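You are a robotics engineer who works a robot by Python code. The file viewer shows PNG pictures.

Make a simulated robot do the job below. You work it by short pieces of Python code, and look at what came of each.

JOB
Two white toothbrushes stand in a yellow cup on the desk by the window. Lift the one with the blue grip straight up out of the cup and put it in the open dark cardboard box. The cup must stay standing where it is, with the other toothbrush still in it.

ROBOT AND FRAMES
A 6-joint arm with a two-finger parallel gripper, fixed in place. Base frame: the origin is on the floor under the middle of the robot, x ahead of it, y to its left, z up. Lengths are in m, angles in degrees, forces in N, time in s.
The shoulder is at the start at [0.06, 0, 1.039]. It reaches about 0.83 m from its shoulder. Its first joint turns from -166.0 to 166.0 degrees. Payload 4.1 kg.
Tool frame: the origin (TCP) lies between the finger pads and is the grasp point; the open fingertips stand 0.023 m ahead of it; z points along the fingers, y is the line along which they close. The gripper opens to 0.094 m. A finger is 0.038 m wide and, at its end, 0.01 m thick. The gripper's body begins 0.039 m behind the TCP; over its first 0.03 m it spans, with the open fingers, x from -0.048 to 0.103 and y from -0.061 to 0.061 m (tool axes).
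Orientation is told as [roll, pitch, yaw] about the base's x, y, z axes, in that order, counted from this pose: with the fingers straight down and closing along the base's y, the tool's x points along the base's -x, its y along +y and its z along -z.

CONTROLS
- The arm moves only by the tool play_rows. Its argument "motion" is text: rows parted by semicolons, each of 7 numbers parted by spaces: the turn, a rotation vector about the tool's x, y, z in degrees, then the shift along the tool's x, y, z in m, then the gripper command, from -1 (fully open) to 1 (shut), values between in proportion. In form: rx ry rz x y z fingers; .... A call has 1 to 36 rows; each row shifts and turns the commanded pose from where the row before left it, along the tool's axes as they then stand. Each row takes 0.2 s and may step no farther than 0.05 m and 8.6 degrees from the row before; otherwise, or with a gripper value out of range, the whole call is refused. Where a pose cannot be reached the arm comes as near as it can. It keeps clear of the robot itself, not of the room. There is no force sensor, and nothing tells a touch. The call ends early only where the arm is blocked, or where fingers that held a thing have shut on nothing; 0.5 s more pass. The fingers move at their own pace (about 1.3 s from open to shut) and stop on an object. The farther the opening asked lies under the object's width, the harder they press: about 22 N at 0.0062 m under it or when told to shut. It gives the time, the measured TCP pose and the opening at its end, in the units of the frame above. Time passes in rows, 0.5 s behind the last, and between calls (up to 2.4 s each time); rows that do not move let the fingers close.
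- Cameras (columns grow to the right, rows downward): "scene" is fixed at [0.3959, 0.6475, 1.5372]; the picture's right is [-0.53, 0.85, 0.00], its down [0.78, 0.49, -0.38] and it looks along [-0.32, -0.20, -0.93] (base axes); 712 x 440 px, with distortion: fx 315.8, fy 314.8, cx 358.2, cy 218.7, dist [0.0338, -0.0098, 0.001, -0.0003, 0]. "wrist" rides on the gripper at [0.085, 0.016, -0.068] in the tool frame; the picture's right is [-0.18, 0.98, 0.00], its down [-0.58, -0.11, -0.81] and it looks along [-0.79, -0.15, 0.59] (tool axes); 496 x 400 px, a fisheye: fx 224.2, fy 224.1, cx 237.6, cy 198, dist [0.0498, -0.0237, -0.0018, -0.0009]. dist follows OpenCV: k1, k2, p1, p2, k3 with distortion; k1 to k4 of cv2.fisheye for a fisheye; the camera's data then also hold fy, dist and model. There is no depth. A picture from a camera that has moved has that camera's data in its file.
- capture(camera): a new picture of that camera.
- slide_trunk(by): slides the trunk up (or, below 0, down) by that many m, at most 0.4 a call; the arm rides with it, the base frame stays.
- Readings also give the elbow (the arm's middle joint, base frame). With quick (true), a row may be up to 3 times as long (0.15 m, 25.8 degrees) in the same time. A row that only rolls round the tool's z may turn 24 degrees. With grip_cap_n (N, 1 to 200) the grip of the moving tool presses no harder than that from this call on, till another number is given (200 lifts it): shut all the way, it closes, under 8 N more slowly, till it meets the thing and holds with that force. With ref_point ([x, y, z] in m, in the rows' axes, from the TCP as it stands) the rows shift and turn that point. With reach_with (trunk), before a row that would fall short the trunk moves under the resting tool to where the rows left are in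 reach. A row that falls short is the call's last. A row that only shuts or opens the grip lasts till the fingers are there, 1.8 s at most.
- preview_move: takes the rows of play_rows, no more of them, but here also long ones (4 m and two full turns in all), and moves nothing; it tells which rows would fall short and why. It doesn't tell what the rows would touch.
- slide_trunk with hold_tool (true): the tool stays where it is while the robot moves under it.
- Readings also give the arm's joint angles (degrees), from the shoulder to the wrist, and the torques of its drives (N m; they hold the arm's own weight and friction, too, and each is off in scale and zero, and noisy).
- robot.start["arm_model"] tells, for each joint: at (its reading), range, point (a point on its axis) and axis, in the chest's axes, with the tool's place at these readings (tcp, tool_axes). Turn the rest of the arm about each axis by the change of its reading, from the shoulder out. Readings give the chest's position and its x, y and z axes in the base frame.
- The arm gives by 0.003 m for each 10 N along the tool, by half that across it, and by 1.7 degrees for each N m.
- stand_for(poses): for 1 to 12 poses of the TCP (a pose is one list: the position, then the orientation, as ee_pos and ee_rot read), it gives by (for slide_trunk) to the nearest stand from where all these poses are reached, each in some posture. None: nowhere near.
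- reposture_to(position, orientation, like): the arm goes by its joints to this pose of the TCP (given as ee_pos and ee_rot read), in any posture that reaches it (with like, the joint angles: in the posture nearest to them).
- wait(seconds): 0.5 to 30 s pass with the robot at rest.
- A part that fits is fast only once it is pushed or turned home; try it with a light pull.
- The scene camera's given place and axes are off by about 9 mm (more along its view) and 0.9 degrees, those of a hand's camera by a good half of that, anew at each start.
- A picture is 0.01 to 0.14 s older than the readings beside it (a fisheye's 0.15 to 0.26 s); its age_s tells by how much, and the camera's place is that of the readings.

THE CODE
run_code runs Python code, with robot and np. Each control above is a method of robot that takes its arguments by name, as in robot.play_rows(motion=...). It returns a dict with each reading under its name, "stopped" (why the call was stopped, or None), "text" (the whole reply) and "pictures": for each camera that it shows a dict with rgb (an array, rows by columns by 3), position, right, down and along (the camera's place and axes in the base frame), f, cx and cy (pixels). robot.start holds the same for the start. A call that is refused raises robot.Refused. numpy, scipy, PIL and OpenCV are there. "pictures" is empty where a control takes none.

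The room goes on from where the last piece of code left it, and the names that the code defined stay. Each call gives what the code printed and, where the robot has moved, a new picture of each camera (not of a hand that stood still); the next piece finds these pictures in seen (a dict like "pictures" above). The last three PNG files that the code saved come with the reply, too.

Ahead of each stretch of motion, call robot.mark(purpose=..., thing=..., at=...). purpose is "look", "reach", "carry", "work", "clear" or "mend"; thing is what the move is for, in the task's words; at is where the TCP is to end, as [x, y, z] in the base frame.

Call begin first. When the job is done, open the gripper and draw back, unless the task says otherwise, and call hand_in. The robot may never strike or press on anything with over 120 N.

Request:
begin()

```text
The code runs in /workdir/runs/start0.
t: 0.0
ee_pos: [0.2795, 0.3212, 1.1502]
ee_rot: [0.0, 0.0, 0.1]
gripper_width: 0.094
joint angles: [-55.5, 2.6, 0.0, 97.5, 0.0, 79.9, 55.5]
joint torques: [-0.16, -9.59, -0.04, -8.24, -0.06, 0.04, -0.04]
elbow: [0.0878, 0.0411, 1.3508]
trunk travel left (down, up): [-0.469, 0.121]
chest position: [0.0006, -0.0009, 1.0402]
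chest axes: [[1.0, 0.0004, 0.0], [-0.0004, 1.0, -0.0001], [0.0, 0.0001, 1.0]]
at 0 s; pictures: scene, wrist
```

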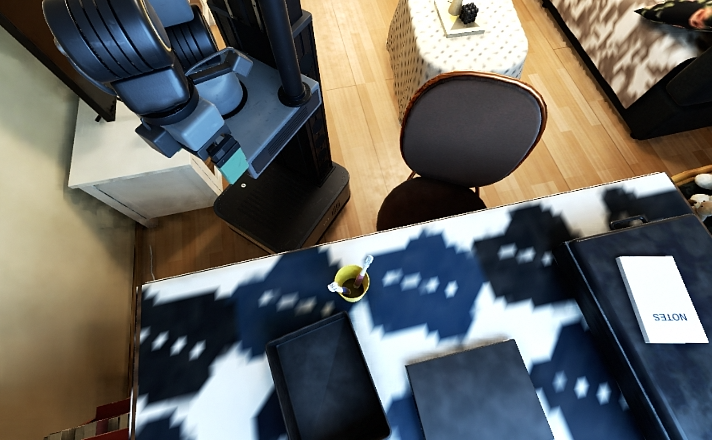

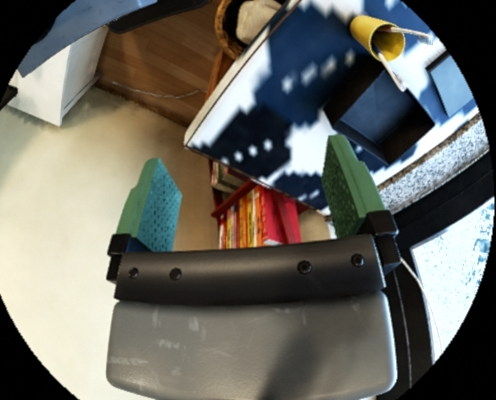

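```python
import cv2, json
from PIL import Image
s=robot.start
print({k:v for k,v in s.items() if k not in('pictures','text')})
for c,p in s['pictures'].items():
    print(c,{k:v for k,v in p.items() if k!='rgb'})
def crop(p,box,k,name):
    im=Image.fromarray(np.asarray(p['rgb']).astype('uint8')).crop(box)
    im=im.resize((im.width*k,im.height*k),Image.BICUBIC); im.save(name)
crop(s['pictures']['scene'],(310,235,400,325),10,'a.png')
crop(s['pictures']['wrist'],(330,0,450,110),8,'b.png')
crop(s['pictures']['scene'],(230,220,560,440),3,'c.png')
```

```text
{'stopped': None, 't': 0.0, 'ee_pos': [0.2795, 0.3212, 1.1502], 'ee_rot': [0.0, 0.0, 0.1], 'gripper_width': 0.094, 'joint angles': [-55.5, 2.6, 0.0, 97.5, 0.0, 79.9, 55.5], 'joint torques': [-0.16, -9.59, -0.04, -8.24, -0.06, 0.04, -0.04], 'elbow': [0.0878, 0.0411, 1.3508], 'trunk travel left (down, up)': [-0.469, 0.121], 'chest position': [0.0006, -0.0009, 1.0402], 'chest axes': [[1.0, 0.0004, 0.0], [-0.0004, 1.0, -0.0001], [0.0, 0.0001, 1.0]], 'arm_model': {'at': [-55.49, 2.57, 0.0, 97.49, 0.0, 79.94, 55.47], 'range': [[-164.0, 164.0], [-84.0, 118.0], [0.0, 0.0], [2.0, 147.0], [-164.0, 164.0], [-115.0, 115.0], [-172.0, 172.0]], 'point': [[0.06, -0.0001, -0.1608], [0.06, -0.0001, 0.0001], [0.0624, 0.0033, 0.0936], [0.0885, 0.0412, 0.3103], [0.1522, 0.1339, 0.3272], [0.2799, 0.3197, 0.2872], [0.2799, 0.3197, 0.2172]], 'axis': [[0.0, 0.0001, -1.0], [-0.8241, 0.5665, 0.0001], [0.0, 0.0, 0.0], [-0.8241, 0.5665, 0.0001], [0.5578, 0.8114, -0.1746], [-0.8241, 0.5665, 0.0001], [0.0, 0.0001, -1.0]], 'slides': [False, False, False, False, False, False, False], 'tcp': [0.2799, 0.3197, 0.1102], 'tool_axes': [[-1.0, -0.0004, 0.0], [-0.0004, 1.0, 0.0001], [0.0, 0.0001, -1.0]]}}
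scene {'position': array([0.3959, 0.6475, 1.5372]), 'right': array([-0.5324,  0.8465,  0.    ]), 'down': array([ 0.7841,  0.4931, -0.3768]), 'along': array([-0.319 , -0.2006, -0.9263]), 'f': 315.8, 'cx': 358.2, 'cy': 218.7, 'fy': 314.8, 'dist': array([ 0.0338, -0.0098,  0.001 , -0.0003,  0.    ]), 'model': 'radial', 'age_s': 0.12}
wrist {'position': array([0.1949, 0.3371, 1.2178]), 'right': array([1.836e-01, 9.830e-01, 6.000e-04]), 'down': array([ 0.5831, -0.1093,  0.8049]), 'along': array([ 0.7914, -0.1475, -0.5933]), 'f': 224.2, 'cx': 237.6, 'cy': 198.0, 'fy': 224.1, 'dist': array([ 0.0498, -0.0237, -0.0018, -0.0009]), 'model': 'fisheye', 'age_s': 0.22}
at 0 s; pictures: a.png, b.png, c.png
```

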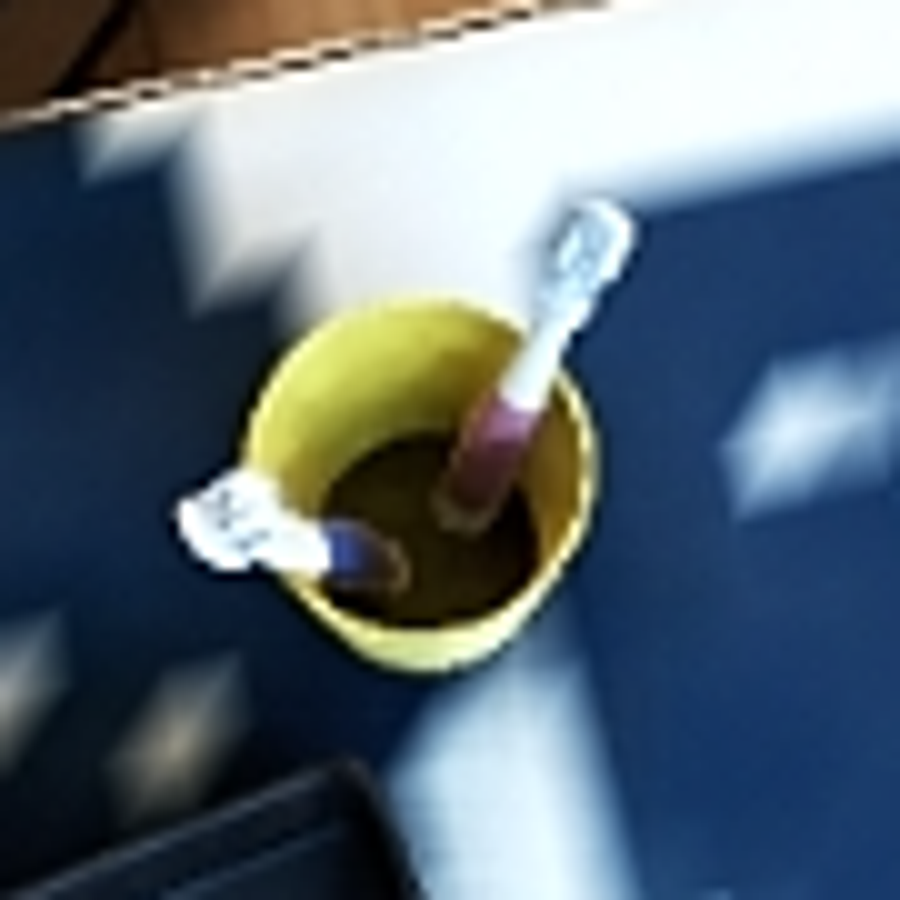

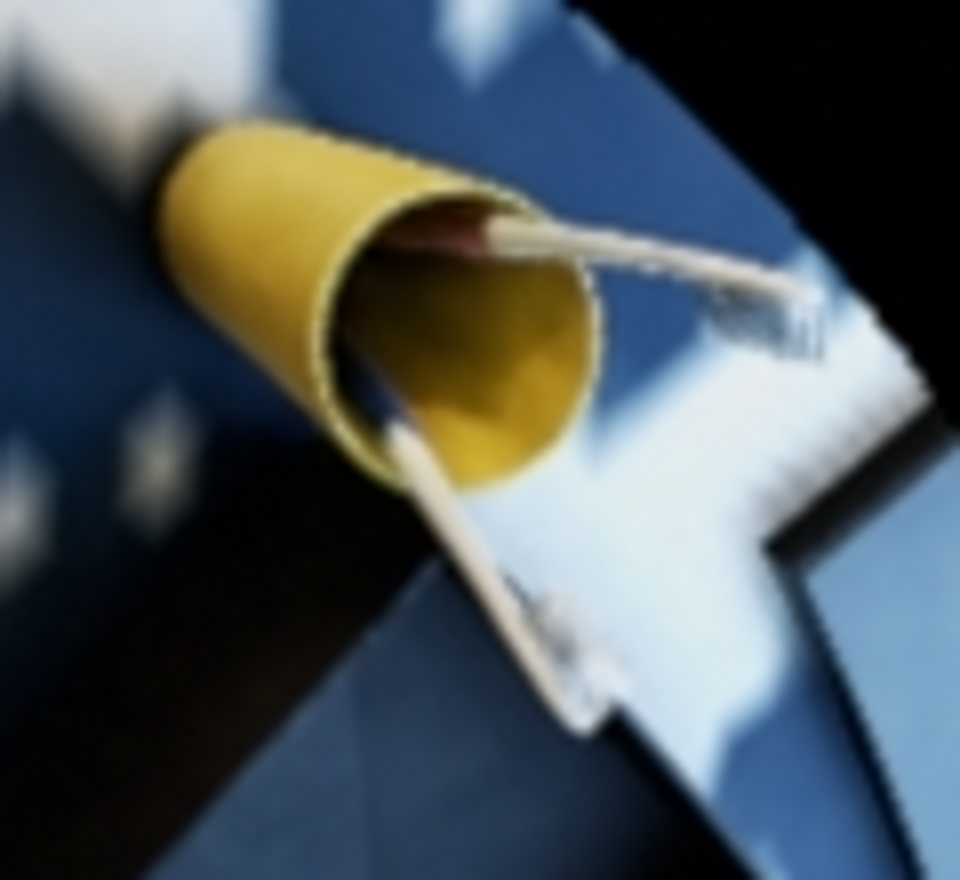

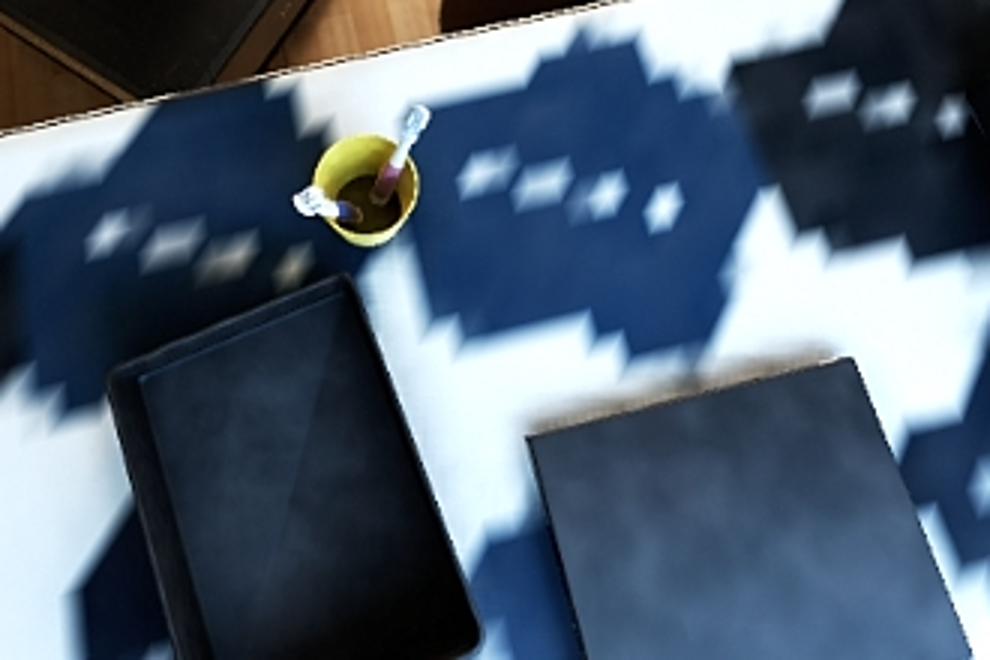

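```python
def K(p): return np.array([[p['f'],0,p['cx']],[0,p['fy'],p['cy']],[0,0,1.]])
def Rm(p): return np.stack([p['right'],p['down'],p['along']],1)
def ray(p,uv):
    uv=np.array(uv,float).reshape(1,1,2)
    if p['model']=='fisheye':
        xd=(uv[0,0,0]-p['cx'])/p['f']; yd=(uv[0,0,1]-p['cy'])/p['fy']; td=np.hypot(xd,yd); t=td; k=p['dist']
        for _ in range(50): t=td/(1+k[0]*t**2+k[1]*t**4+k[2]*t**6+k[3]*t**8)
        v=np.array([np.sin(t)*xd/td,np.sin(t)*yd/td,np.cos(t)])
    else:
        n=cv2.undistortPoints(uv,K(p),np.array(p['dist']))[0,0]; v=np.array([n[0],n[1],1.])
    d=Rm(p)@v; return np.array(p['position']),d/np.linalg.norm(d)
def proj(p,X):
    X=np.atleast_2d(X); c=(X-p['position'])@Rm(p)
    if p['model']=='fisheye':
        r=np.hypot(c[:,0],c[:,1]); t=np.arctan2(r,c[:,2]); k=p['dist']; td=t*(1+k[0]*t**2+k[1]*t**4+k[2]*t**6+k[3]*t**8)
        return np.stack([p['cx']+p['f']*td*c[:,0]/r,p['cy']+p['fy']*td*c[:,1]/r],1)
    return cv2.projectPoints(c,np.zeros(3),np.zeros(3),K(p),np.array(p['dist']))[0][:,0]
def tri(*rays):
    A=np.zeros((3,3));b=np.zeros(3)
    for o,d in rays:
        M=np.eye(3)-np.outer(d,d);A+=M;b+=M@o
    X=np.linalg.solve(A,b)
    return X,[float(np.linalg.norm(np.cross(X-o,d))) for o,d in rays]
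def atz(p,uv,z):
    o,d=ray(p,uv); return o+d*(z-o[2])/d[2]
def un(x0,y0,k): return lambda X,Y:(x0+(X+.5)/k-.5,y0+(Y+.5)/k-.5)
S0=s['pictures']['scene'];W0=s['pictures']['wrist']
a=un(310,235,10);b=un(330,0,8);c=un(230,220,3)
np.set_printoptions(precision=4,suppress=True)
for n,u,v in [('bluetip',a(195,515),b(585,725)),('bluebound',a(330,548),b(397,428)),('redtip',a(605,210),b(820,295)),('redbound',a(518,400),b(490,235)),('rim',a(420,463),b(455,340)),('boxcorner',c(345,273),b(440,550)),('laptopcorner',c(527,437),b(800,570)),('deskcorner',(141,286),(185,146))]:
    print(n,*tri(ray(S0,u),ray(W0,v)))
def crop(p,box,k,name,g=1.0):
    im=(255*(np.asarray(p['rgb'])/255.)**g).astype('uint8')
    im=Image.fromarray(im).crop(box)
    im=im.resize((im.width*k,im.height*k),Image.BICUBIC); im.save(name)
crop(W0,(290,0,496,200),5,'a.png',0.5)
crop(S0,(240,280,420,440),6,'b.png',0.5)
crop(S0,(0,0,712,440),2,'c.png',0.7)
```

```text
bluetip [0.3372 0.5468 0.9546] [0.0007945270910935132, 0.0007945270910936137]
bluebound [0.3175 0.5578 0.8544] [0.0009066013817588095, 0.0009066013817589477]
redtip [0.2481 0.5806 0.9551] [0.0005169089635526919, 0.0005169089635526854]
redbound [0.2697 0.5752 0.8563] [0.0009961899689210484, 0.0009961899689209528]
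rim [0.2933 0.5652 0.862 ] [0.0010082238254615992, 0.001008223825461465]
boxcorner [0.3518 0.5836 0.84  ] [0.002043307676633634, 0.002043307676633745]
laptopcorner [0.3715 0.7518 0.784 ] [9.21100432083279e-05, 9.21100432082279e-05]
deskcorner [0.5575 0.1223 0.7487] [0.00038742129524843214, 0.0003874212952485721]
at 0 s; pictures: a.png, b.png, c.png
```

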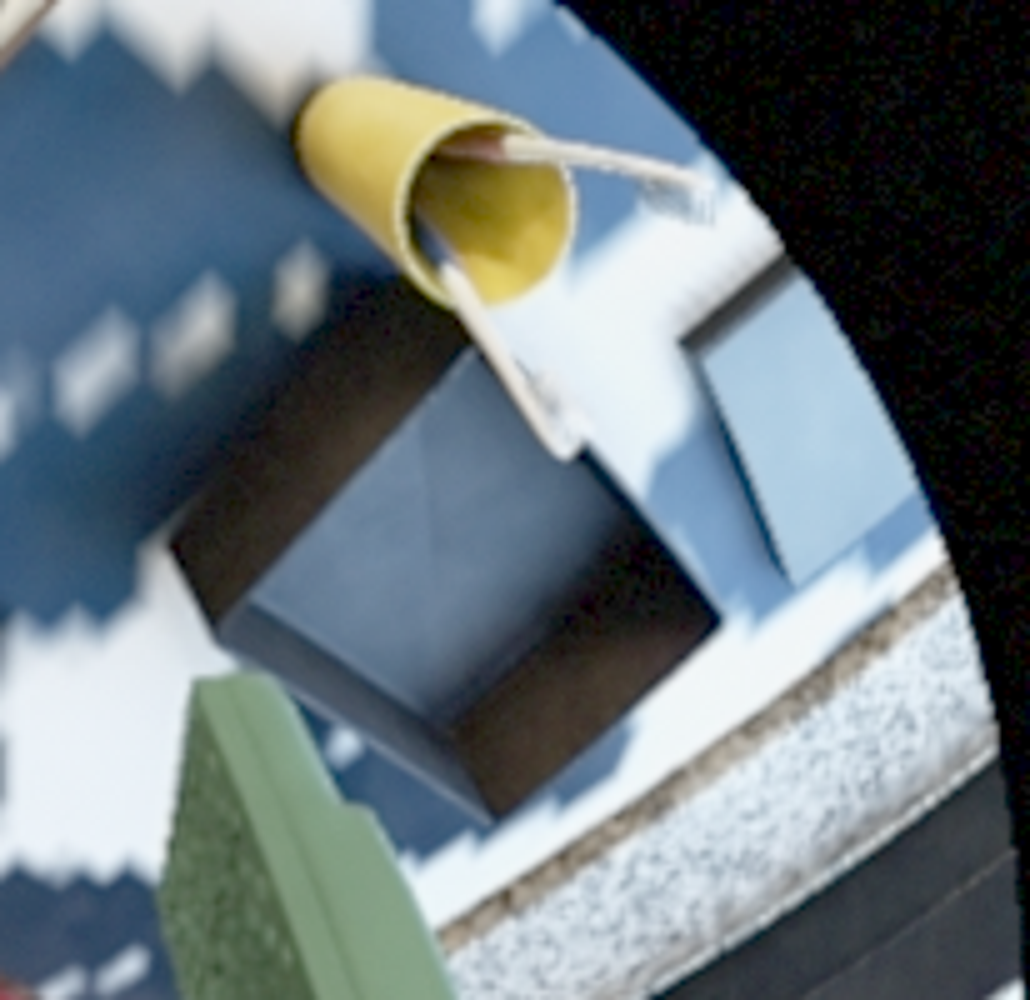

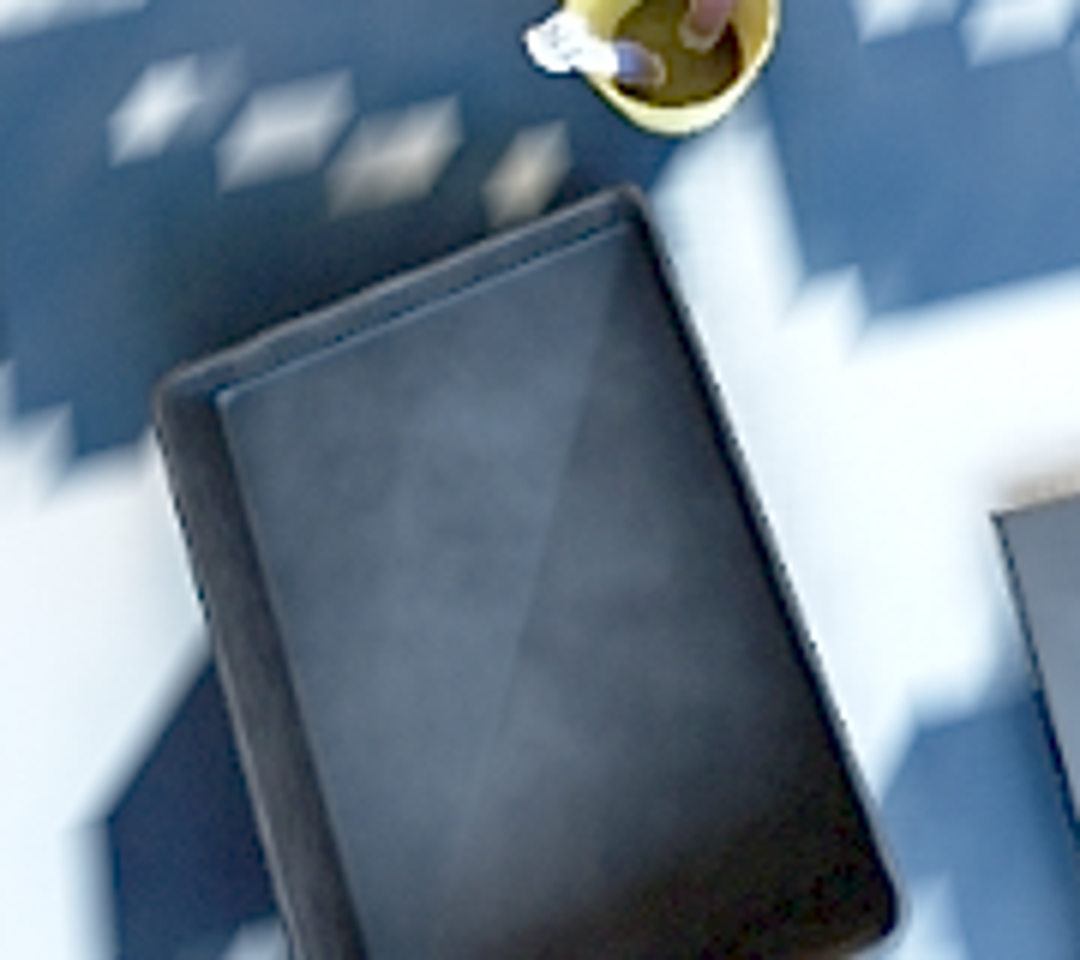

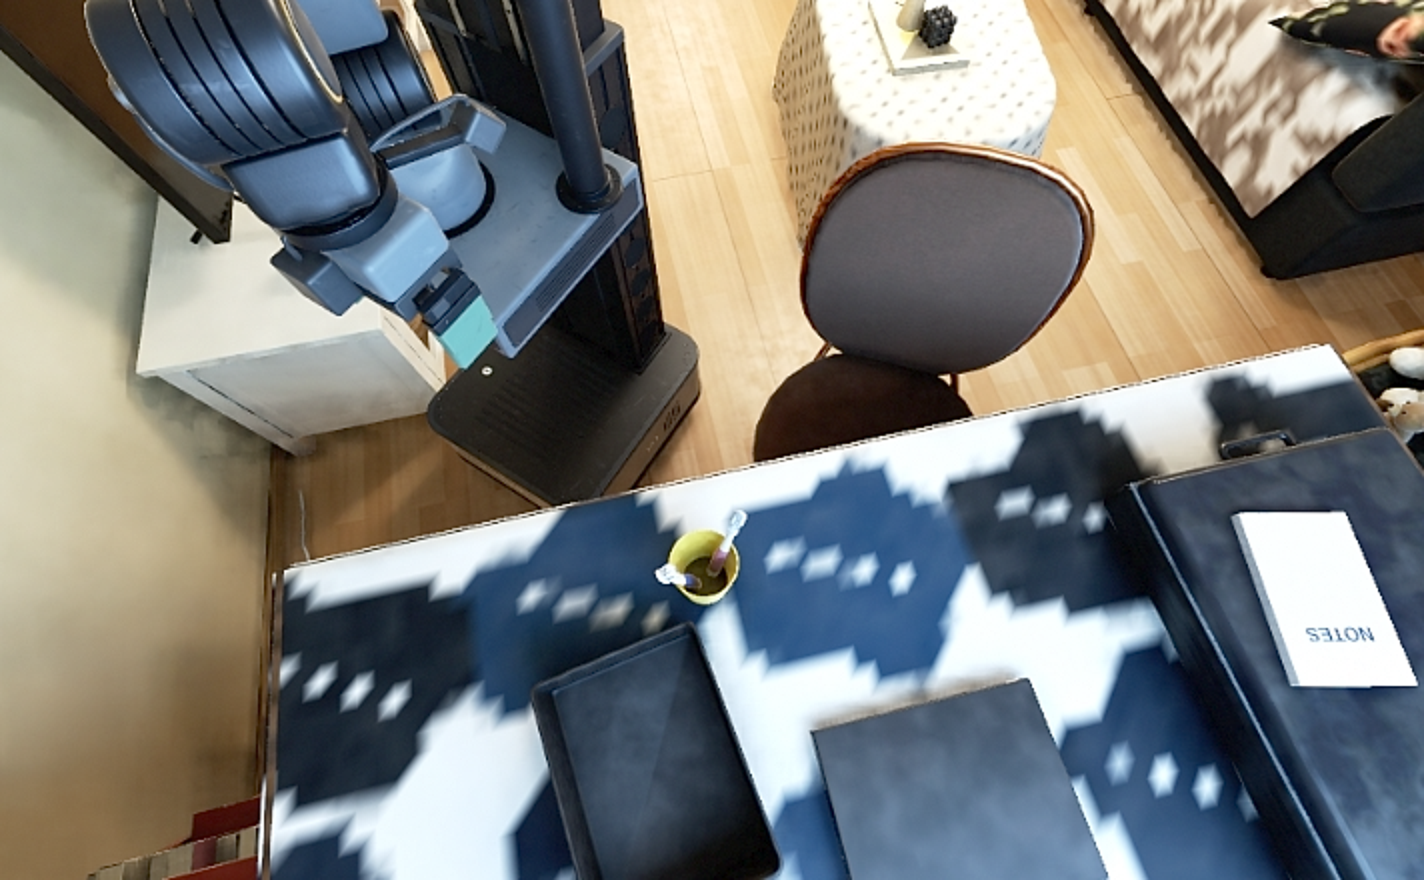

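```python
w=un(290,0,5);e=un(240,280,6)
for n,u,v in [('A',e(158,390),w(217,635)),('C',e(900,925),w(720,622)),('Abot',e(220,398),w(168,545))]:
    print(n,*tri(ray(S0,u),ray(W0,v)))
for z in (.83,.84,.85):
    print(z,[atz(S0,e(*q),z) for q in [(158,390),(635,185),(900,925)]],[atz(W0,w(*q),z) for q in [(217,635),(720,622),(497,820)]])
print([atz(S0,a(*q),.862) for q in [(245,460),(597,460),(420,295),(420,635)]])
print('blue base',atz(S0,a(385,565),.765),'red base',atz(S0,a(463,510),.765))
print(s['text'])
```

```text
A [0.4892 0.4864 0.839 ] [0.0019660111370137946, 0.00196601113701355]
C [0.4907 0.7737 0.835 ] [0.0021946603200567374, 0.002194660320056748]
Abot [0.4912 0.4883 0.7606] [7.417775520461342e-06, 7.41777552062204e-06]
0.83 [array([0.4918, 0.4829, 0.83  ]), array([0.3481, 0.585 , 0.83  ]), array([0.4896, 0.7759, 0.83  ])] [array([0.4944, 0.4911, 0.83  ]), array([0.4964, 0.7782, 0.83  ]), array([0.6324, 0.6779, 0.83  ])]
0.84 [array([0.4905, 0.4852, 0.84  ]), array([0.3488, 0.5858, 0.84  ]), array([0.4882, 0.774 , 0.84  ])] [array([0.4867, 0.4871, 0.84  ]), array([0.4887, 0.7668, 0.84  ]), array([0.6211, 0.6691, 0.84  ])]
0.85 [array([0.4891, 0.4875, 0.85  ]), array([0.3495, 0.5867, 0.85  ]), array([0.4869, 0.7722, 0.85  ])] [array([0.479 , 0.4832, 0.85  ]), array([0.4809, 0.7555, 0.85  ]), array([0.6098, 0.6604, 0.85  ])]
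[array([0.3118, 0.5337, 0.862 ]), array([0.2718, 0.5973, 0.862 ]), array([0.2616, 0.546 , 0.862 ]), array([0.3227, 0.5851, 0.862 ])]
blue base [0.3027 0.56   0.765 ] red base [0.2816 0.5689 0.765 ]
t: 0.0
ee_pos: [0.2795, 0.3212, 1.1502]
ee_rot: [0.0, 0.0, 0.1]
gripper_width: 0.094
joint angles: [-55.5, 2.6, 0.0, 97.5, 0.0, 79.9, 55.5]
joint torques: [-0.16, -9.59, -0.04, -8.24, -0.06, 0.04, -0.04]
elbow: [0.0878, 0.0411, 1.3508]
trunk travel left (down, up): [-0.469, 0.121]
chest position: [0.0006, -0.0009, 1.0402]
chest axes: [[1.0, 0.0004, 0.0], [-0.0004, 1.0, -0.0001], [0.0, 0.0001, 1.0]]
at 0 s; pictures: none, as the robot has not moved
```

```python
from scipy.spatial.transform import Rotation as Rot, Slerp
R0=np.diag([-1.,1,-1])
def rot2R(r): return Rot.from_euler('xyz',r,degrees=True).as_matrix()@R0
def R2rot(R): return Rot.from_matrix(R@R0.T).as_euler('xyz',degrees=True)
def overlay(p,box,k,name,polys,g=0.7):
    im=(255*(np.asarray(p['rgb'])/255.)**g).astype('uint8')
    im=Image.fromarray(im).crop(box); im=np.array(im.resize((im.width*k,im.height*k),Image.BICUBIC))
    for P,col in polys:
        uv=proj(p,np.array(P,float)); q=((uv-np.array(box[:2])+.5)*k-.5).round().astype(int)
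        for i in range(len(q)):
            cv2.circle(im,tuple(map(int,q[i])),3,col,-1)
            if i: cv2.line(im,tuple(map(int,q[i-1])),tuple(map(int,q[i])),col,1)
    Image.fromarray(im).save(name)
P=np.array(s['ee_pos']);R=rot2R(s['ee_rot'])
T=lambda L:[P+R@np.array(l) for l in L]
rect=lambda z:T([(-.048,-.061,z),(-.048,.061,z),(.103,.061,z),(.103,-.061,z),(-.048,-.061,z)])
overlay(S0,(90,20,290,200),5,'a.png',[(rect(-.039),(255,0,0)),(rect(-.069),(255,255,0)),(T([(0,0,0),(0,0,-.107),(0,0,-.177)]),(0,255,0)),(T([(-.019,.052,.023),(.019,.052,.023)]),(255,0,255)),(T([(.085,.016,-.068)]),(0,255,255))])
crop(S0,(90,20,290,200),5,'b.png',0.6)
crop(W0,(0,0,496,400),2,'c.png',0.7)
```

```text
at 0 s; pictures: a.png, b.png, c.png
```

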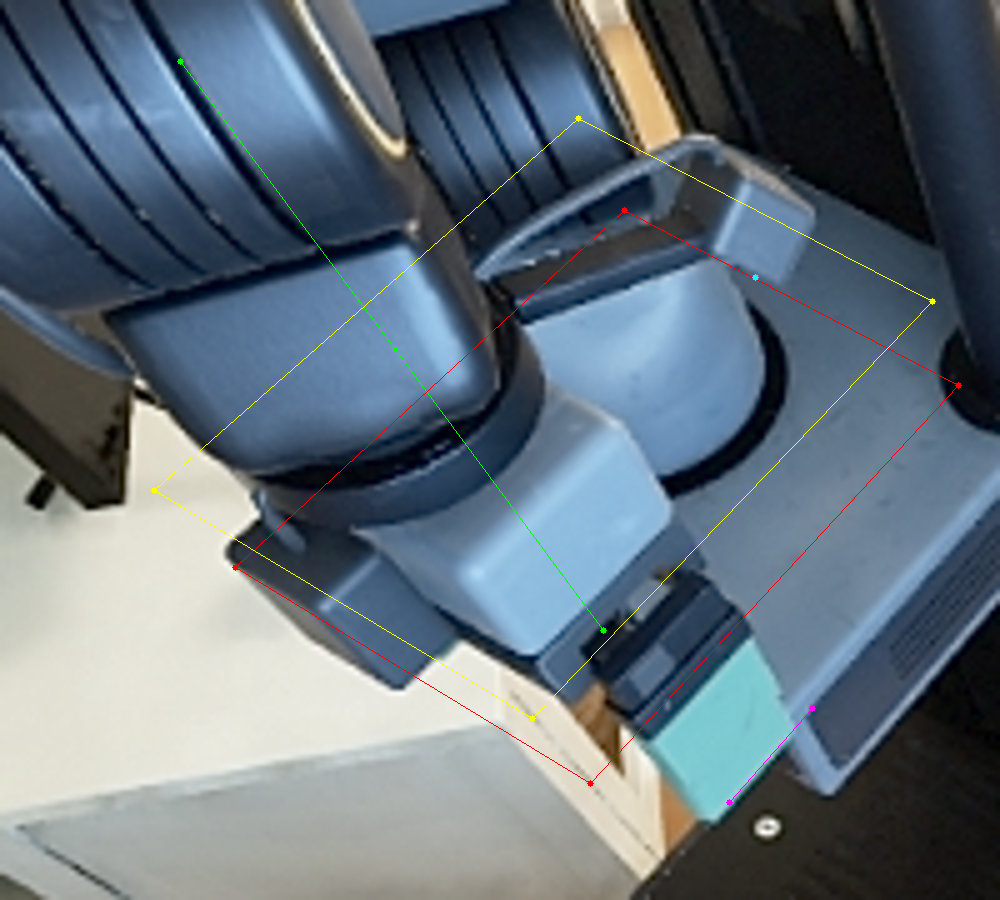

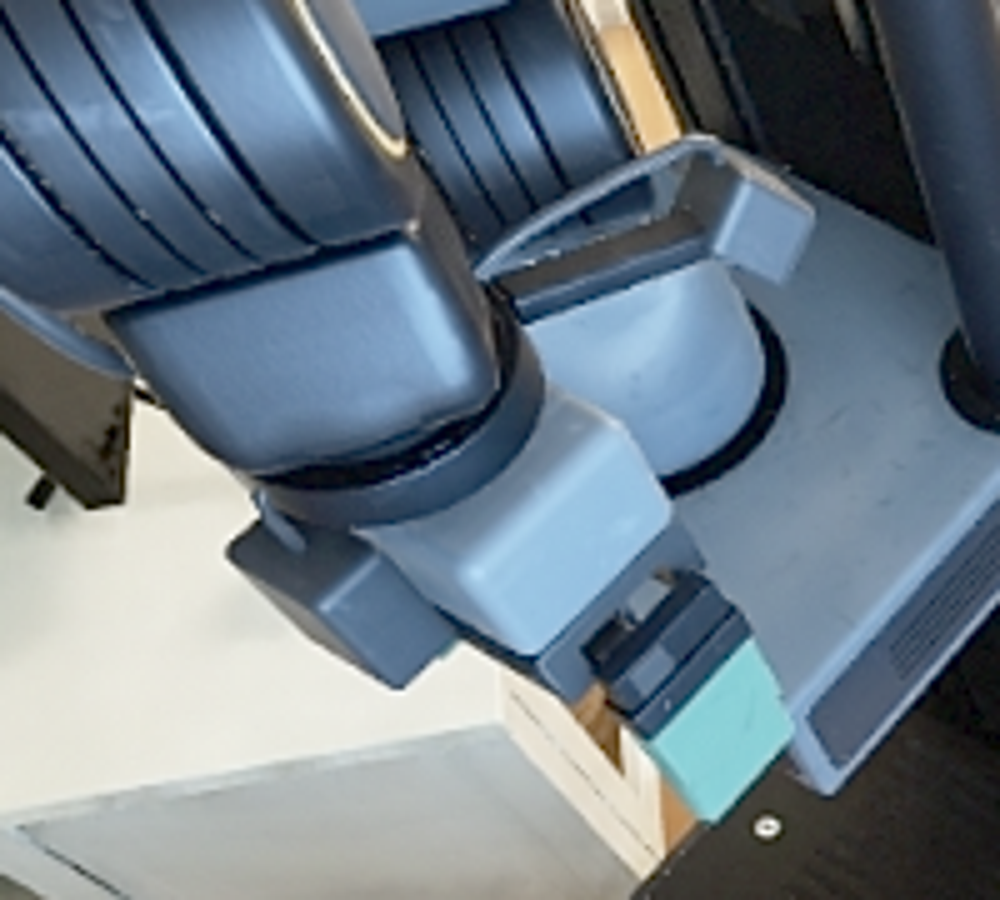

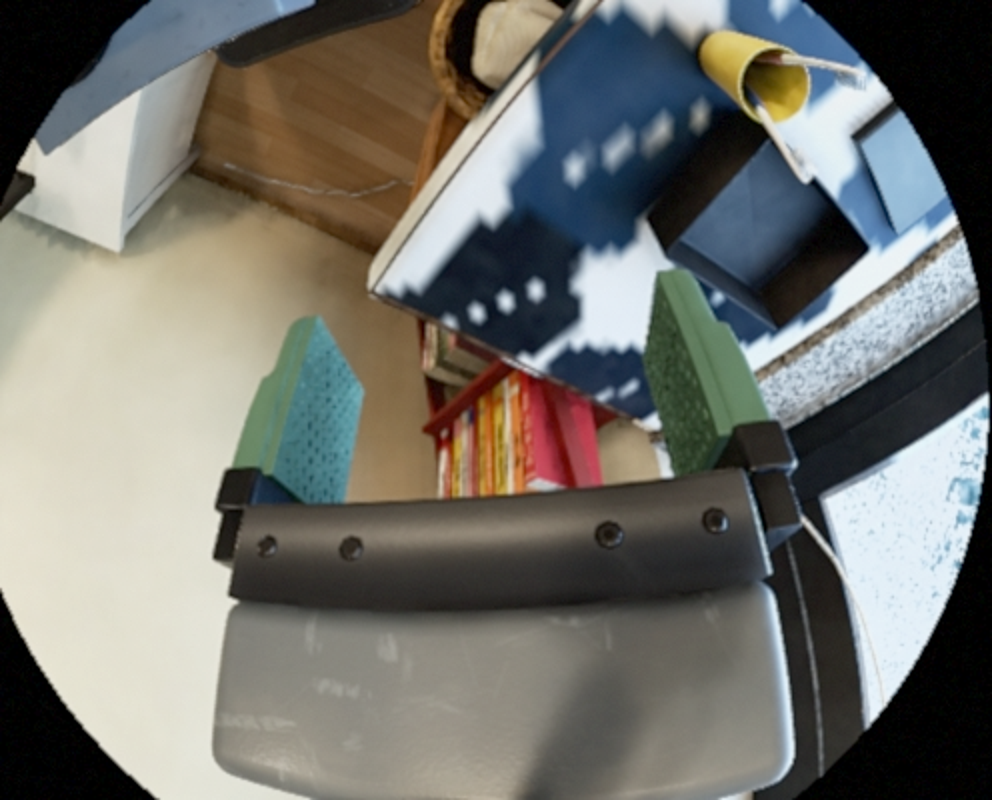

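```python
g=un(90,20,5)
def toolplane(p,uv,ax,val,P,R):
    o,d=ray(p,uv); o=R.T@(o-P); d=R.T@d; return o+d*(val-o[ax])/d[ax]
for q in [(228,555),(325,607),(400,690),(300,635)]:
    print('dark',toolplane(S0,g(q[0]+18,q[1]-20),0,-.048,P,R))
for q in [(470,575),(530,655),(668,520),(615,430)]:
    print('body',toolplane(S0,g(q[0]+18,q[1]-20),1,.052,P,R))
h=un(0,0,2)
for q in [(316,317),(364,388),(272,475)]: print('L',toolplane(W0,h(*q),1,-.047,P,R))
for q in [(657,272),(643,352),(718,440)]: print('R',toolplane(W0,h(*q),1,.047,P,R))
for q in [(240,506),(745,468)]: print('bodyfront',toolplane(W0,h(*q),2,-.039,P,R))
am=s['arm_model']
def fk(q,chest=np.array(s['chest position'])):
    Rr=np.eye(3);t=np.zeros(3);pts=[]
    for i in range(7):
        ax=np.array(am['axis'][i]);p=np.array(am['point'][i]);pts.append(Rr@p+t+chest)
        if not ax.any(): continue
        Ri=Rot.from_rotvec(ax/np.linalg.norm(ax)*np.radians(q[i]-am['at'][i])).as_matrix()
        t=t+Rr@(p-Ri@p);Rr=Rr@Ri
    return Rr@np.array(am['tcp'])+t+chest,Rr@np.array(am['tool_axes']).T,pts
from scipy.optimize import least_squares
def ik(Pt,Rt,q0,chest=np.array(s['chest position'])):
    idx=[0,1,3,4,5,6]
    def f(x):
        q=np.zeros(7);q[idx]=x;p,r,_=fk(q,chest)
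        return np.r_[(p-Pt)*5,Rot.from_matrix(r@Rt.T).as_rotvec()]
    r=least_squares(f,np.array(q0)[idx]);q=np.zeros(7);q[idx]=r.x
    return q,np.linalg.norm(r.fun)
print(fk(s['joint angles'])[:2])
```

```text
dark [-0.048  -0.0217 -0.0785]
dark [-0.048   0.0138 -0.0842]
dark [-0.048   0.0099 -0.0478]
dark [-0.048  -0.0292 -0.0416]
body [-0.0294  0.052  -0.102 ]
body [-0.0301  0.052  -0.0733]
body [ 0.0177  0.052  -0.072 ]
body [ 0.0176  0.052  -0.1025]
L [ 0.0064 -0.047   0.027 ]
L [-0.0321 -0.047   0.0294]
L [ 0.0059 -0.047  -0.0247]
R [0.0152 0.047  0.0152]
R [-0.0166  0.047   0.0176]
R [ 0.0139  0.047  -0.0304]
bodyfront [ 0.0205 -0.0413 -0.039 ]
bodyfront [ 0.0193  0.0479 -0.039 ]
(array([0.2805, 0.319 , 1.1501]), array([[-1.    , -0.0001, -0.    ],
       [-0.0001,  1.    ,  0.0001],
       [ 0.    ,  0.0001, -1.    ]]))
at 0 s; pictures: none, as the robot has not moved
```

```python
crop(W0,(95,145,205,305),7,'a.png',0.7)
crop(W0,(295,125,410,300),7,'b.png',0.7)
```

```text
at 0 s; pictures: a.png, b.png
```

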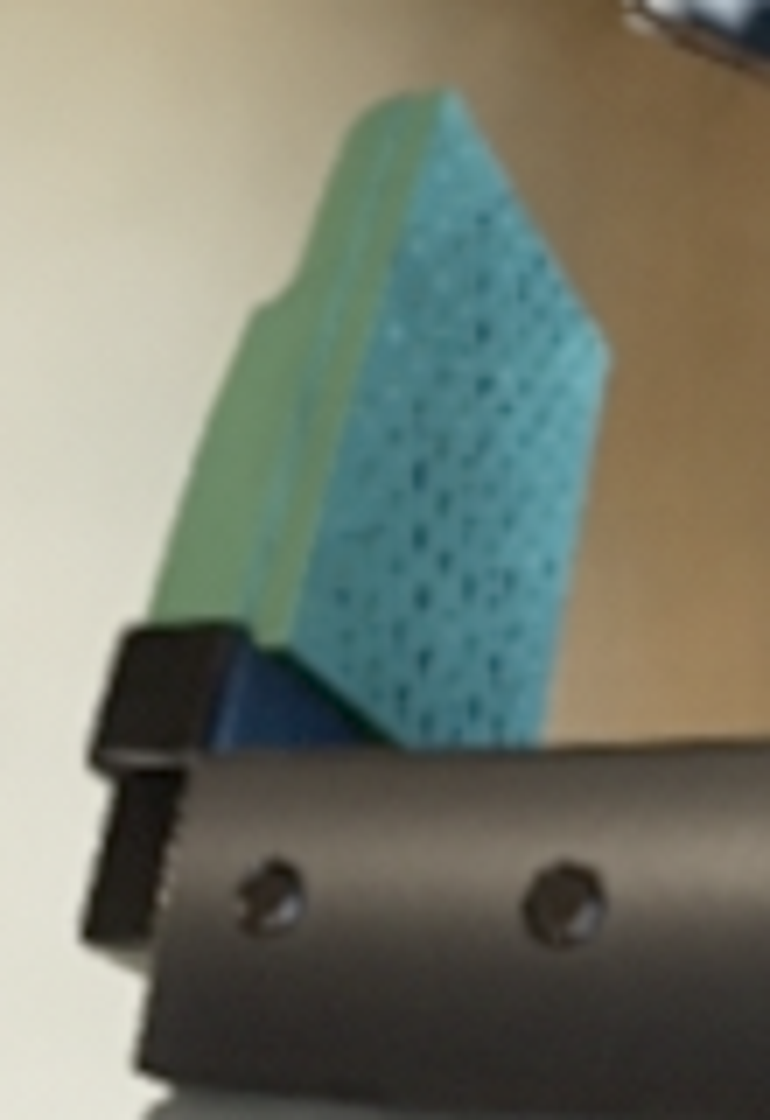

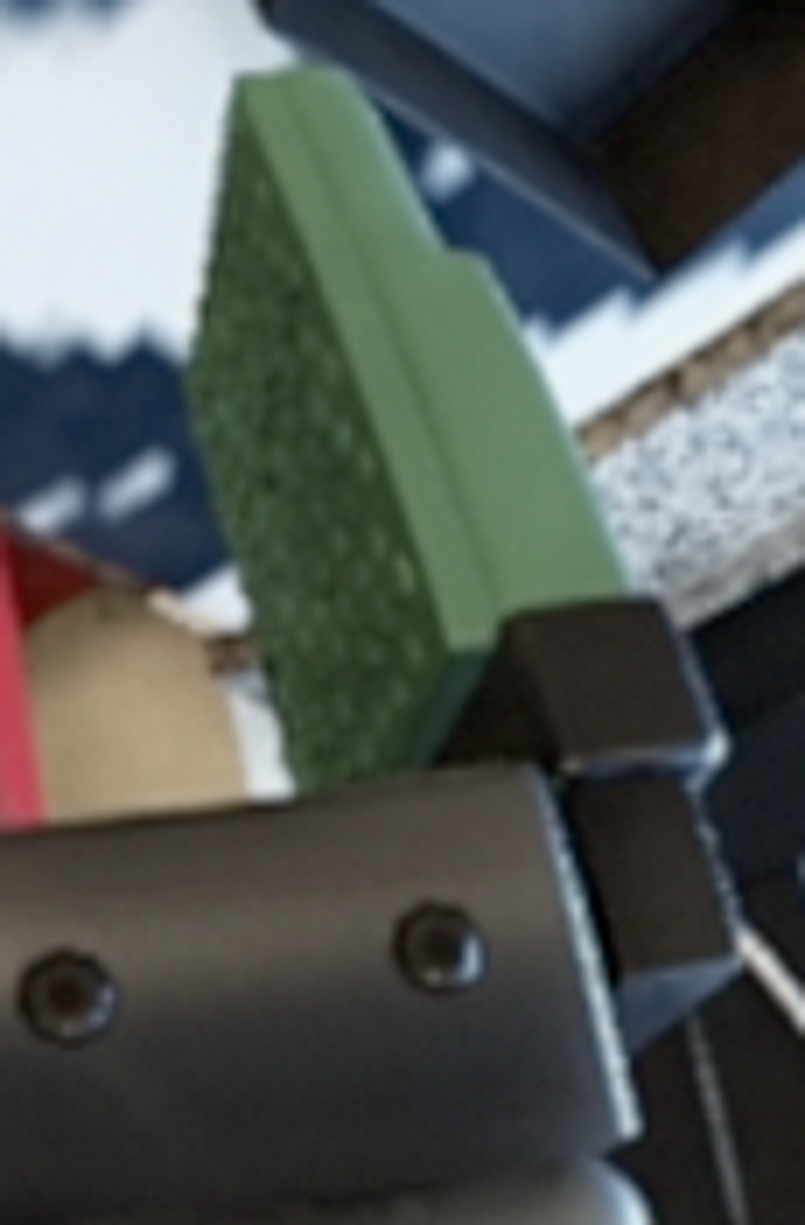

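```python
l=un(95,145,7);r_=un(295,125,7)
pairs=[(l(450,88),r_(238,76)),(l(610,355),r_(186,380)),(l(288,648),r_(452,650)),(l(270,897),r_(440,948)),(l(565,903),r_(68,997)),(l(135,1070),r_(640,1135)),(l(82,940),r_(740,960)),(l(88,765),r_(728,750))]
P0=np.array(s['ee_pos']);Rt0=rot2R(s['ee_rot'])
cp0=Rt0.T@(W0['position']-P0);cR0=Rt0.T@Rm(W0);print(cp0)
def mkcam(p,pos,Rc):
    q=dict(p);q['position']=pos;q['right'],q['down'],q['along']=Rc.T;return q
def wtool(x): return mkcam(W0,cp0+x[:3],Rot.from_rotvec(x[3:6]).as_matrix()@cR0)
def gripres(x):
    cam=wtool(x);res=[]
    pts=[(x[6],.047,.023),(-x[6],.047,.023),(x[7],.047,x[8])]+[tuple(x[9+3*i:12+3*i]) for i in range(5)]
    for (L,Rr),p in zip(pairs,pts):
        p=np.array(p);res+=list((proj(cam,p*[1,-1,1])[0]-L)/.6)+list((proj(cam,p)[0]-Rr)/.6)
    return np.r_[res,x[:3]/.004,x[3:6]/np.radians(.4),(x[7]-.019)/.001]
x0=np.r_[np.zeros(6),.017,.019,-.025,[.02,.04,-.05]*5]
f=least_squares(gripres,x0,x_scale=.001);xg=f.x;print(xg[:3],np.degrees(xg[3:6]),xg[6:],f.fun.round(1))
```

```text
[ 0.0846  0.016  -0.0676]
[ 0.0092 -0.0026 -0.0006] [ 0.3529 -0.0625 -0.1904] [ 0.0181  0.0183 -0.0274  0.0241  0.0396 -0.046   0.0236  0.0219 -0.0459
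  0.0221  0.0483 -0.0561  0.0173  0.059  -0.0475  0.0169  0.0627 -0.0353] [ 0.2  0.7 -0.8 -0.8 -0.2 -0.8  0.9  0.9 -0.2 -0.5  0.2  0.4  0.  -0.
  0.   0.  -0.   0.1 -0.  -0.1 -0.   0.3 -0.1 -0.2 -0.   0.1 -0.  -0.1
 -0.   0.2 -0.  -0.2  2.3 -0.7 -0.2  0.9 -0.2 -0.5 -0.7]
at 0 s; pictures: none, as the robot has not moved
```

```python
def wcam(P,R,x=None):
    x=xg if x is None else x
    t=wtool(x);return mkcam(W0,P+R@t['position'],R@Rm(t))
W0c=wcam(P0,Rt0)
for n,u,v in [('bluetip',a(195,515),b(585,725)),('bluebound',a(330,548),b(397,428)),('redtip',a(605,210),b(820,295)),('rim',a(420,463),b(455,340)),('A',e(158,390),w(217,635)),('C',e(900,925),w(720,622))]:
    print(n,*tri(ray(S0,u),ray(W0c,v)))
def boxpts(x,y,z,n=(4,4,5)):
    G=np.stack(np.meshgrid(np.linspace(*x,n[0]),np.linspace(*y,n[1]),np.linspace(*z,n[2])),-1).reshape(-1,3);return G
def cyl(r,z0,z1,n=5):
    return np.array([(r*np.cos(t),r*np.sin(t),z) for t in np.linspace(0,2*np.pi,16,endpoint=False) for z in np.linspace(z0,z1,n)])
def hand(gw):
    return np.vstack([boxpts((-.019,.019),(gw/2,gw/2+.011),(0,.023),(3,2,3)),boxpts((-.019,.019),(-gw/2-.011,-gw/2),(0,.023),(3,2,3)),
      boxpts((-.019,.019),(gw/2,gw/2+.016),(-.04,0),(3,2,3)),boxpts((-.019,.019),(-gw/2-.016,-gw/2),(-.04,0),(3,2,3)),
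      boxpts((-.025,.025),(-.05,.05),(-.107,-.039),(3,5,8)),boxpts((-.048,-.025),(-.03,.02),(-.087,-.042),(2,3,6)),cyl(.04,-.115,-.095,3),cyl(.047,-.21,-.12),boxpts((.07,.11),(-.002,.034),(-.10,-.06),(3,3,3)),boxpts((.03,.07),(0,.025),(-.105,-.095),(4,2,2))])
H=hand(.025)
bc=np.array([.489,.629]);bu=np.array([.59,.807]);bu/=np.linalg.norm(bu);bv=np.array([-bu[1],bu[0]]);hl,hw=.113,.082;ztop,zfl=.838,.760
def walld(X):
    u=np.abs((X[:,:2]-bc)@bu)-hl-.002;v=np.abs((X[:,:2]-bc)@bv)-hw-.002
    d2=np.where((u<0)&(v<0),np.maximum(u,v),np.hypot(np.maximum(u,0),np.maximum(v,0)))
    dz=X[:,2]-ztop
    return np.where(dz>0,np.hypot(np.minimum(d2,0),dz),np.maximum(-d2,dz))-.002
sh=np.array([.0606,-.001,1.040])
def placepose(x,al,slope,L=.145,dz=.007):
    az,roll=x[2],x[3];sl=np.radians(slope);al=np.radians(al)
    bd=np.array([np.cos(az)*np.cos(sl),np.sin(az)*np.cos(sl),-np.sin(sl)])
    n=np.array([0,0,-1.])-bd*(-bd[2]);n/=np.linalg.norm(n);n=Rot.from_rotvec(bd*roll).apply(n)
    zt=np.cos(al)*bd+np.sin(al)*n;xt=np.sin(al)*bd-np.cos(al)*n;R=np.stack([xt,np.cross(zt,xt),zt],1)
    G=np.array([x[0],x[1],zfl+.008+L*np.sin(sl)]);return G-dz*zt,R,G,bd
from scipy.optimize import minimize
for al in (45,50,55,60):
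  for slope in (10,14,18):
    best=None
    def cost(x):
        P,R,G,bd=placepose(x,al,slope)
        cl=min(walld(P+H@R.T).min(),walld(np.array([G+.145*bd,G-.05*bd])).min()-.003)
        return -cl+5*max(0,np.linalg.norm(P-.177*R[:,2]-sh)-.642)
    for az0 in (25,55,85):
        r=minimize(cost,[.47,.60,np.radians(az0),0.05],method='Nelder-Mead',options=dict(maxiter=1500,xatol=1e-4,fatol=1e-5))
        r=minimize(cost,r.x,method='Nelder-Mead')
        if best is None or r.fun<best.fun:best=r
    P,R,G,bd=placepose(best.x,al,slope)
    print(al,slope,'clear %.4f'%-best.fun,P,np.degrees(best.x[2:]).round(),'tilt',np.degrees(np.arccos(-R[2,2])).round(),'low',((P+H@R.T)[:,2].min()-zfl).round(4))
```

```text
bluetip [0.3339 0.5471 0.9469] [0.002128715089929741, 0.0021287150899295536]
bluebound [0.3139 0.5579 0.8436] [0.0019310554561375785, 0.0019310554561375551]
redtip [0.2428 0.581  0.9473] [0.002945510730112444, 0.002945510730112496]
rim [0.2891 0.5654 0.8514] [0.0019749484673215563, 0.0019749484673215866]
A [0.4894 0.4854 0.8288] [0.0037158200172679066, 0.0037158200172679678]
C [0.4895 0.7773 0.825 ] [0.0009079645590628824, 0.0009079645590629923]
45 10 clear -0.0010 [0.4702 0.6094 0.7988] [31.  9.] tilt 36.0 low 0.0057
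45 14 clear 0.0034 [0.4826 0.5903 0.8091] [43.  1.] tilt 31.0 low 0.0193
45 18 clear 0.0062 [0.4762 0.5859 0.819 ] [56.  2.] tilt 27.0 low 0.0293
50 10 clear -0.0001 [0.4722 0.5953 0.7992] [55.  4.] tilt 30.0 low 0.0083
50 14 clear 0.0017 [0.4794 0.5792 0.8094] [54.  1.] tilt 26.0 low 0.0201
50 18 clear 0.0005 [0.4324 0.5906 0.8193] [77.  4.] tilt 22.0 low 0.0295
55 10 clear -0.0055 [0.4703 0.5811 0.7995] [54.  2.] tilt 25.0 low 0.0097
55 14 clear -0.0062 [0.4675 0.5712 0.8096] [54.  2.] tilt 21.0 low 0.0207
55 18 clear 0.0031 [0.4489 0.5729 0.8195] [21.  7.] tilt 18.0 low 0.0293
60 10 clear -0.0096 [0.4744 0.5615 0.7998] [54. -0.] tilt 20.0 low 0.0115
60 14 clear -0.0046 [0.4443 0.5663 0.8098] [18.  4.] tilt 17.0 low 0.0207
60 18 clear -0.0147 [0.4351 0.5541 0.8196] [27.  3.] tilt 12.0 low 0.032
at 0 s; pictures: none, as the robot has not moved
```

```python
from scipy.optimize import differential_evolution as de
def bestplace(al,slope,L=.145,Lt=.05,azr=(0,110)):
    def cost(x):
        P,R,G,bd=placepose(x,al,slope,L)
        B=G+L*bd;hd=np.r_[bd[:2],0];hd/=np.linalg.norm(hd)
        cl=min(walld(P+H@R.T).min(),walld(np.array([B,B-(L+Lt)*hd])).min()-.003)
        return -cl+5*max(0,np.linalg.norm(P-.177*R[:,2]-sh)-.644)
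    r=de(cost,[(.42,.53),(.54,.66),np.radians(azr),(-.5,.5)],seed=1,tol=1e-3,maxiter=150,polish=False)
    return r
for al in (35,40,45,50):
  for slope in (15,20,25):
    best=bestplace(al,slope)
    P,R,G,bd=placepose(best.x,al,slope)
    print(al,slope,'clear %.4f'%-best.fun,P,np.degrees(best.x[2:]).round(),'tilt',np.degrees(np.arccos(-R[2,2])).round(),'low',((P+H@R.T)[:,2].min()-zfl).round(4))
```

```text
35 15 clear 0.0028 [0.4607 0.6191 0.8109] [78.  6.] tilt 40.0 low 0.0188
35 20 clear 0.0136 [0.4692 0.6142 0.8232] [22. 15.] tilt 37.0 low 0.0286
35 25 clear 0.0196 [0.4686 0.6083 0.8352] [25. 16.] tilt 32.0 low 0.0409
40 15 clear 0.0073 [0.475  0.613  0.8111] [23. 16.] tilt 37.0 low 0.0161
40 20 clear 0.0139 [0.4722 0.6076 0.8235] [25. 17.] tilt 33.0 low 0.0288
40 25 clear 0.0193 [0.4953 0.5965 0.8351] [ 88. -29.] tilt 33.0 low 0.0393
45 15 clear 0.0083 [0.4753 0.6099 0.8113] [24. 20.] tilt 35.0 low 0.0158
45 20 clear 0.0131 [0.4718 0.612  0.8234] [23. 27.] tilt 34.0 low 0.0275
45 25 clear 0.0152 [0.4615 0.6033 0.8354] [33. 27.] tilt 30.0 low 0.0405
50 15 clear 0.0018 [0.4828 0.5763 0.8119] [54.  0.] tilt 25.0 low 0.023
50 20 clear 0.0096 [0.4644 0.6001 0.8237] [31. 25.] tilt 30.0 low 0.0288
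50 25 clear 0.0116 [0.4376 0.5985 0.8358] [10. 19.] tilt 22.0 low 0.0432
at 0 s; pictures: none, as the robot has not moved
```

```python
tip=np.array([.3355,.547,.951]);bnd=np.array([.3157,.5578,.849])
def grasppose(tip,bnd,az,al=47,st=.067,dz=.015):
    bd=(bnd-tip)/np.linalg.norm(bnd-tip);al=np.radians(al)
    n=np.array([np.cos(np.radians(az)),np.sin(np.radians(az)),0]);n-=bd*(n@bd);n/=np.linalg.norm(n)
    zt=np.cos(al)*bd+np.sin(al)*n;xt=np.sin(al)*bd-np.cos(al)*n
    return tip+st*bd-dz*zt,np.stack([xt,np.cross(zt,xt),zt],1)
Pg,Rg=grasppose(tip,bnd,64);print(Pg,R2rot(Rg))
Pp,Rp,G,bd=placepose([.48,.61,np.radians(25),np.radians(18)],47,18,.128,.015);print(Pp,R2rot(Rp))
for dzt in (0,-.1,-.15,-.2,-.25):
    ch=np.array(s['chest position'])+[0,0,dzt]
    print(dzt)
    for n,(p,r,q7) in dict(pre=(Pg-.075*Rg[:,2],Rg,0),grasp=(Pg,Rg,0),lift=(Pg+[0,0,.13],Rg,0),above=(Pp+[0,0,.1],Rp,-140),place=(Pp,Rp,-140)).items():
        q,er=ik(p,r,[-60,40,0,80,0,30,q7],ch);print('  ',n,q.round(),round(er,4))
```

```text
[0.3199 0.543  0.8955] [ 18.1259 -46.1084  50.7263]
[0.4755 0.6042 0.8206] [ -18.6202   23.0088 -168.2361]
0
   pre [-60.  28.   0. 113. -54. -14.  59.] 0.0
   grasp [-62.  41.   0. 100. -49. -14.  56.] 0.0
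   lift [-62.  27.   0.  97.  53.  13. -45.] 0.0
   above [ -56.   73.    0.   26.   -2.   51. -139.] 0.0
   place [ -56.   84.    0.   22.   -2.   44. -138.] 0.0
-0.1
   pre [-60.  17.   0. 109.  61.  13. -54.] 0.0
   grasp [-62.  30.   0.  99.  71.  11. -63.] 0.0
   lift [-62.  20.   0.  89.  25.  25. -16.] 0.0
   above [ -56.   72.    0.   13.   -2.   65. -139.] 0.0316
   place [ -56.   73.    0.   26.   -2.   51. -139.] 0.0
-0.15
   pre [-60.  13.   0. 105.  40.  18. -32.] 0.0
   grasp [-62.  25.   0.  96.  44.  15. -36.] 0.0
   lift [-62.  19.   0.  83.  20.  32.  -9.] 0.0
   above [ -56.   68.    0.   13.   -2.   68. -139.] 0.0769
   place [ -56.   75.    0.   15.   -2.   61. -139.] 0.0
-0.2
   pre [-60.  10.   0. 100.  28.  25. -20.] 0.0
   grasp [-62.  22.   0.  92.  30.  21. -21.] 0.0
   lift [-62.  19.   0.  75.  16.  40.  -5.] 0.0
   above [ -56.   64.    0.   13.   -2.   69. -140.] 0.1347
   place [ -56.   72.    0.   13.   -2.   65. -139.] 0.0316
-0.25
   pre [-60.   8.   0.  93.  22.  33. -12.] 0.0
   grasp [-62.  20.   0.  87.  23.  28. -13.] 0.0
   lift [-62.  20.   0.  64.  14.  49.  -1.] 0.0
   above [ -56.   60.    0.   13.   -2.   70. -140.] 0.2044
   place [ -56.   68.    0.   13.   -2.   68. -139.] 0.0769
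at 0 s; pictures: none, as the robot has not moved
```

```python
robot.mark(purpose="reach",thing="toothbrush with the blue grip",at=[float(v) for v in Pg.round(3)])
r1=robot.slide_trunk(by=-0.19)
print(r1['text'])
```

```text
t: 2.9
ee_pos: [0.2799, 0.3198, 0.9602]
ee_rot: [0.0, 0.0, 0.1]
gripper_width: 0.094
joint angles: [-55.5, 2.6, 0.0, 97.4, 0.0, 80.0, 55.5]
joint torques: [-0.09, -9.62, 0.24, -8.21, 0.0, -0.04, 0.0]
elbow: [0.089, 0.0434, 1.1608]
trunk travel left (down, up): [-0.279, 0.311]
chest position: [-0.0005, -0.0001, 0.8485]
chest axes: [[1.0, 0.0, 0.0], [0.0, 1.0, -0.0002], [0.0, 0.0002, 1.0]]
at 3 s; pictures: scene, wrist
```

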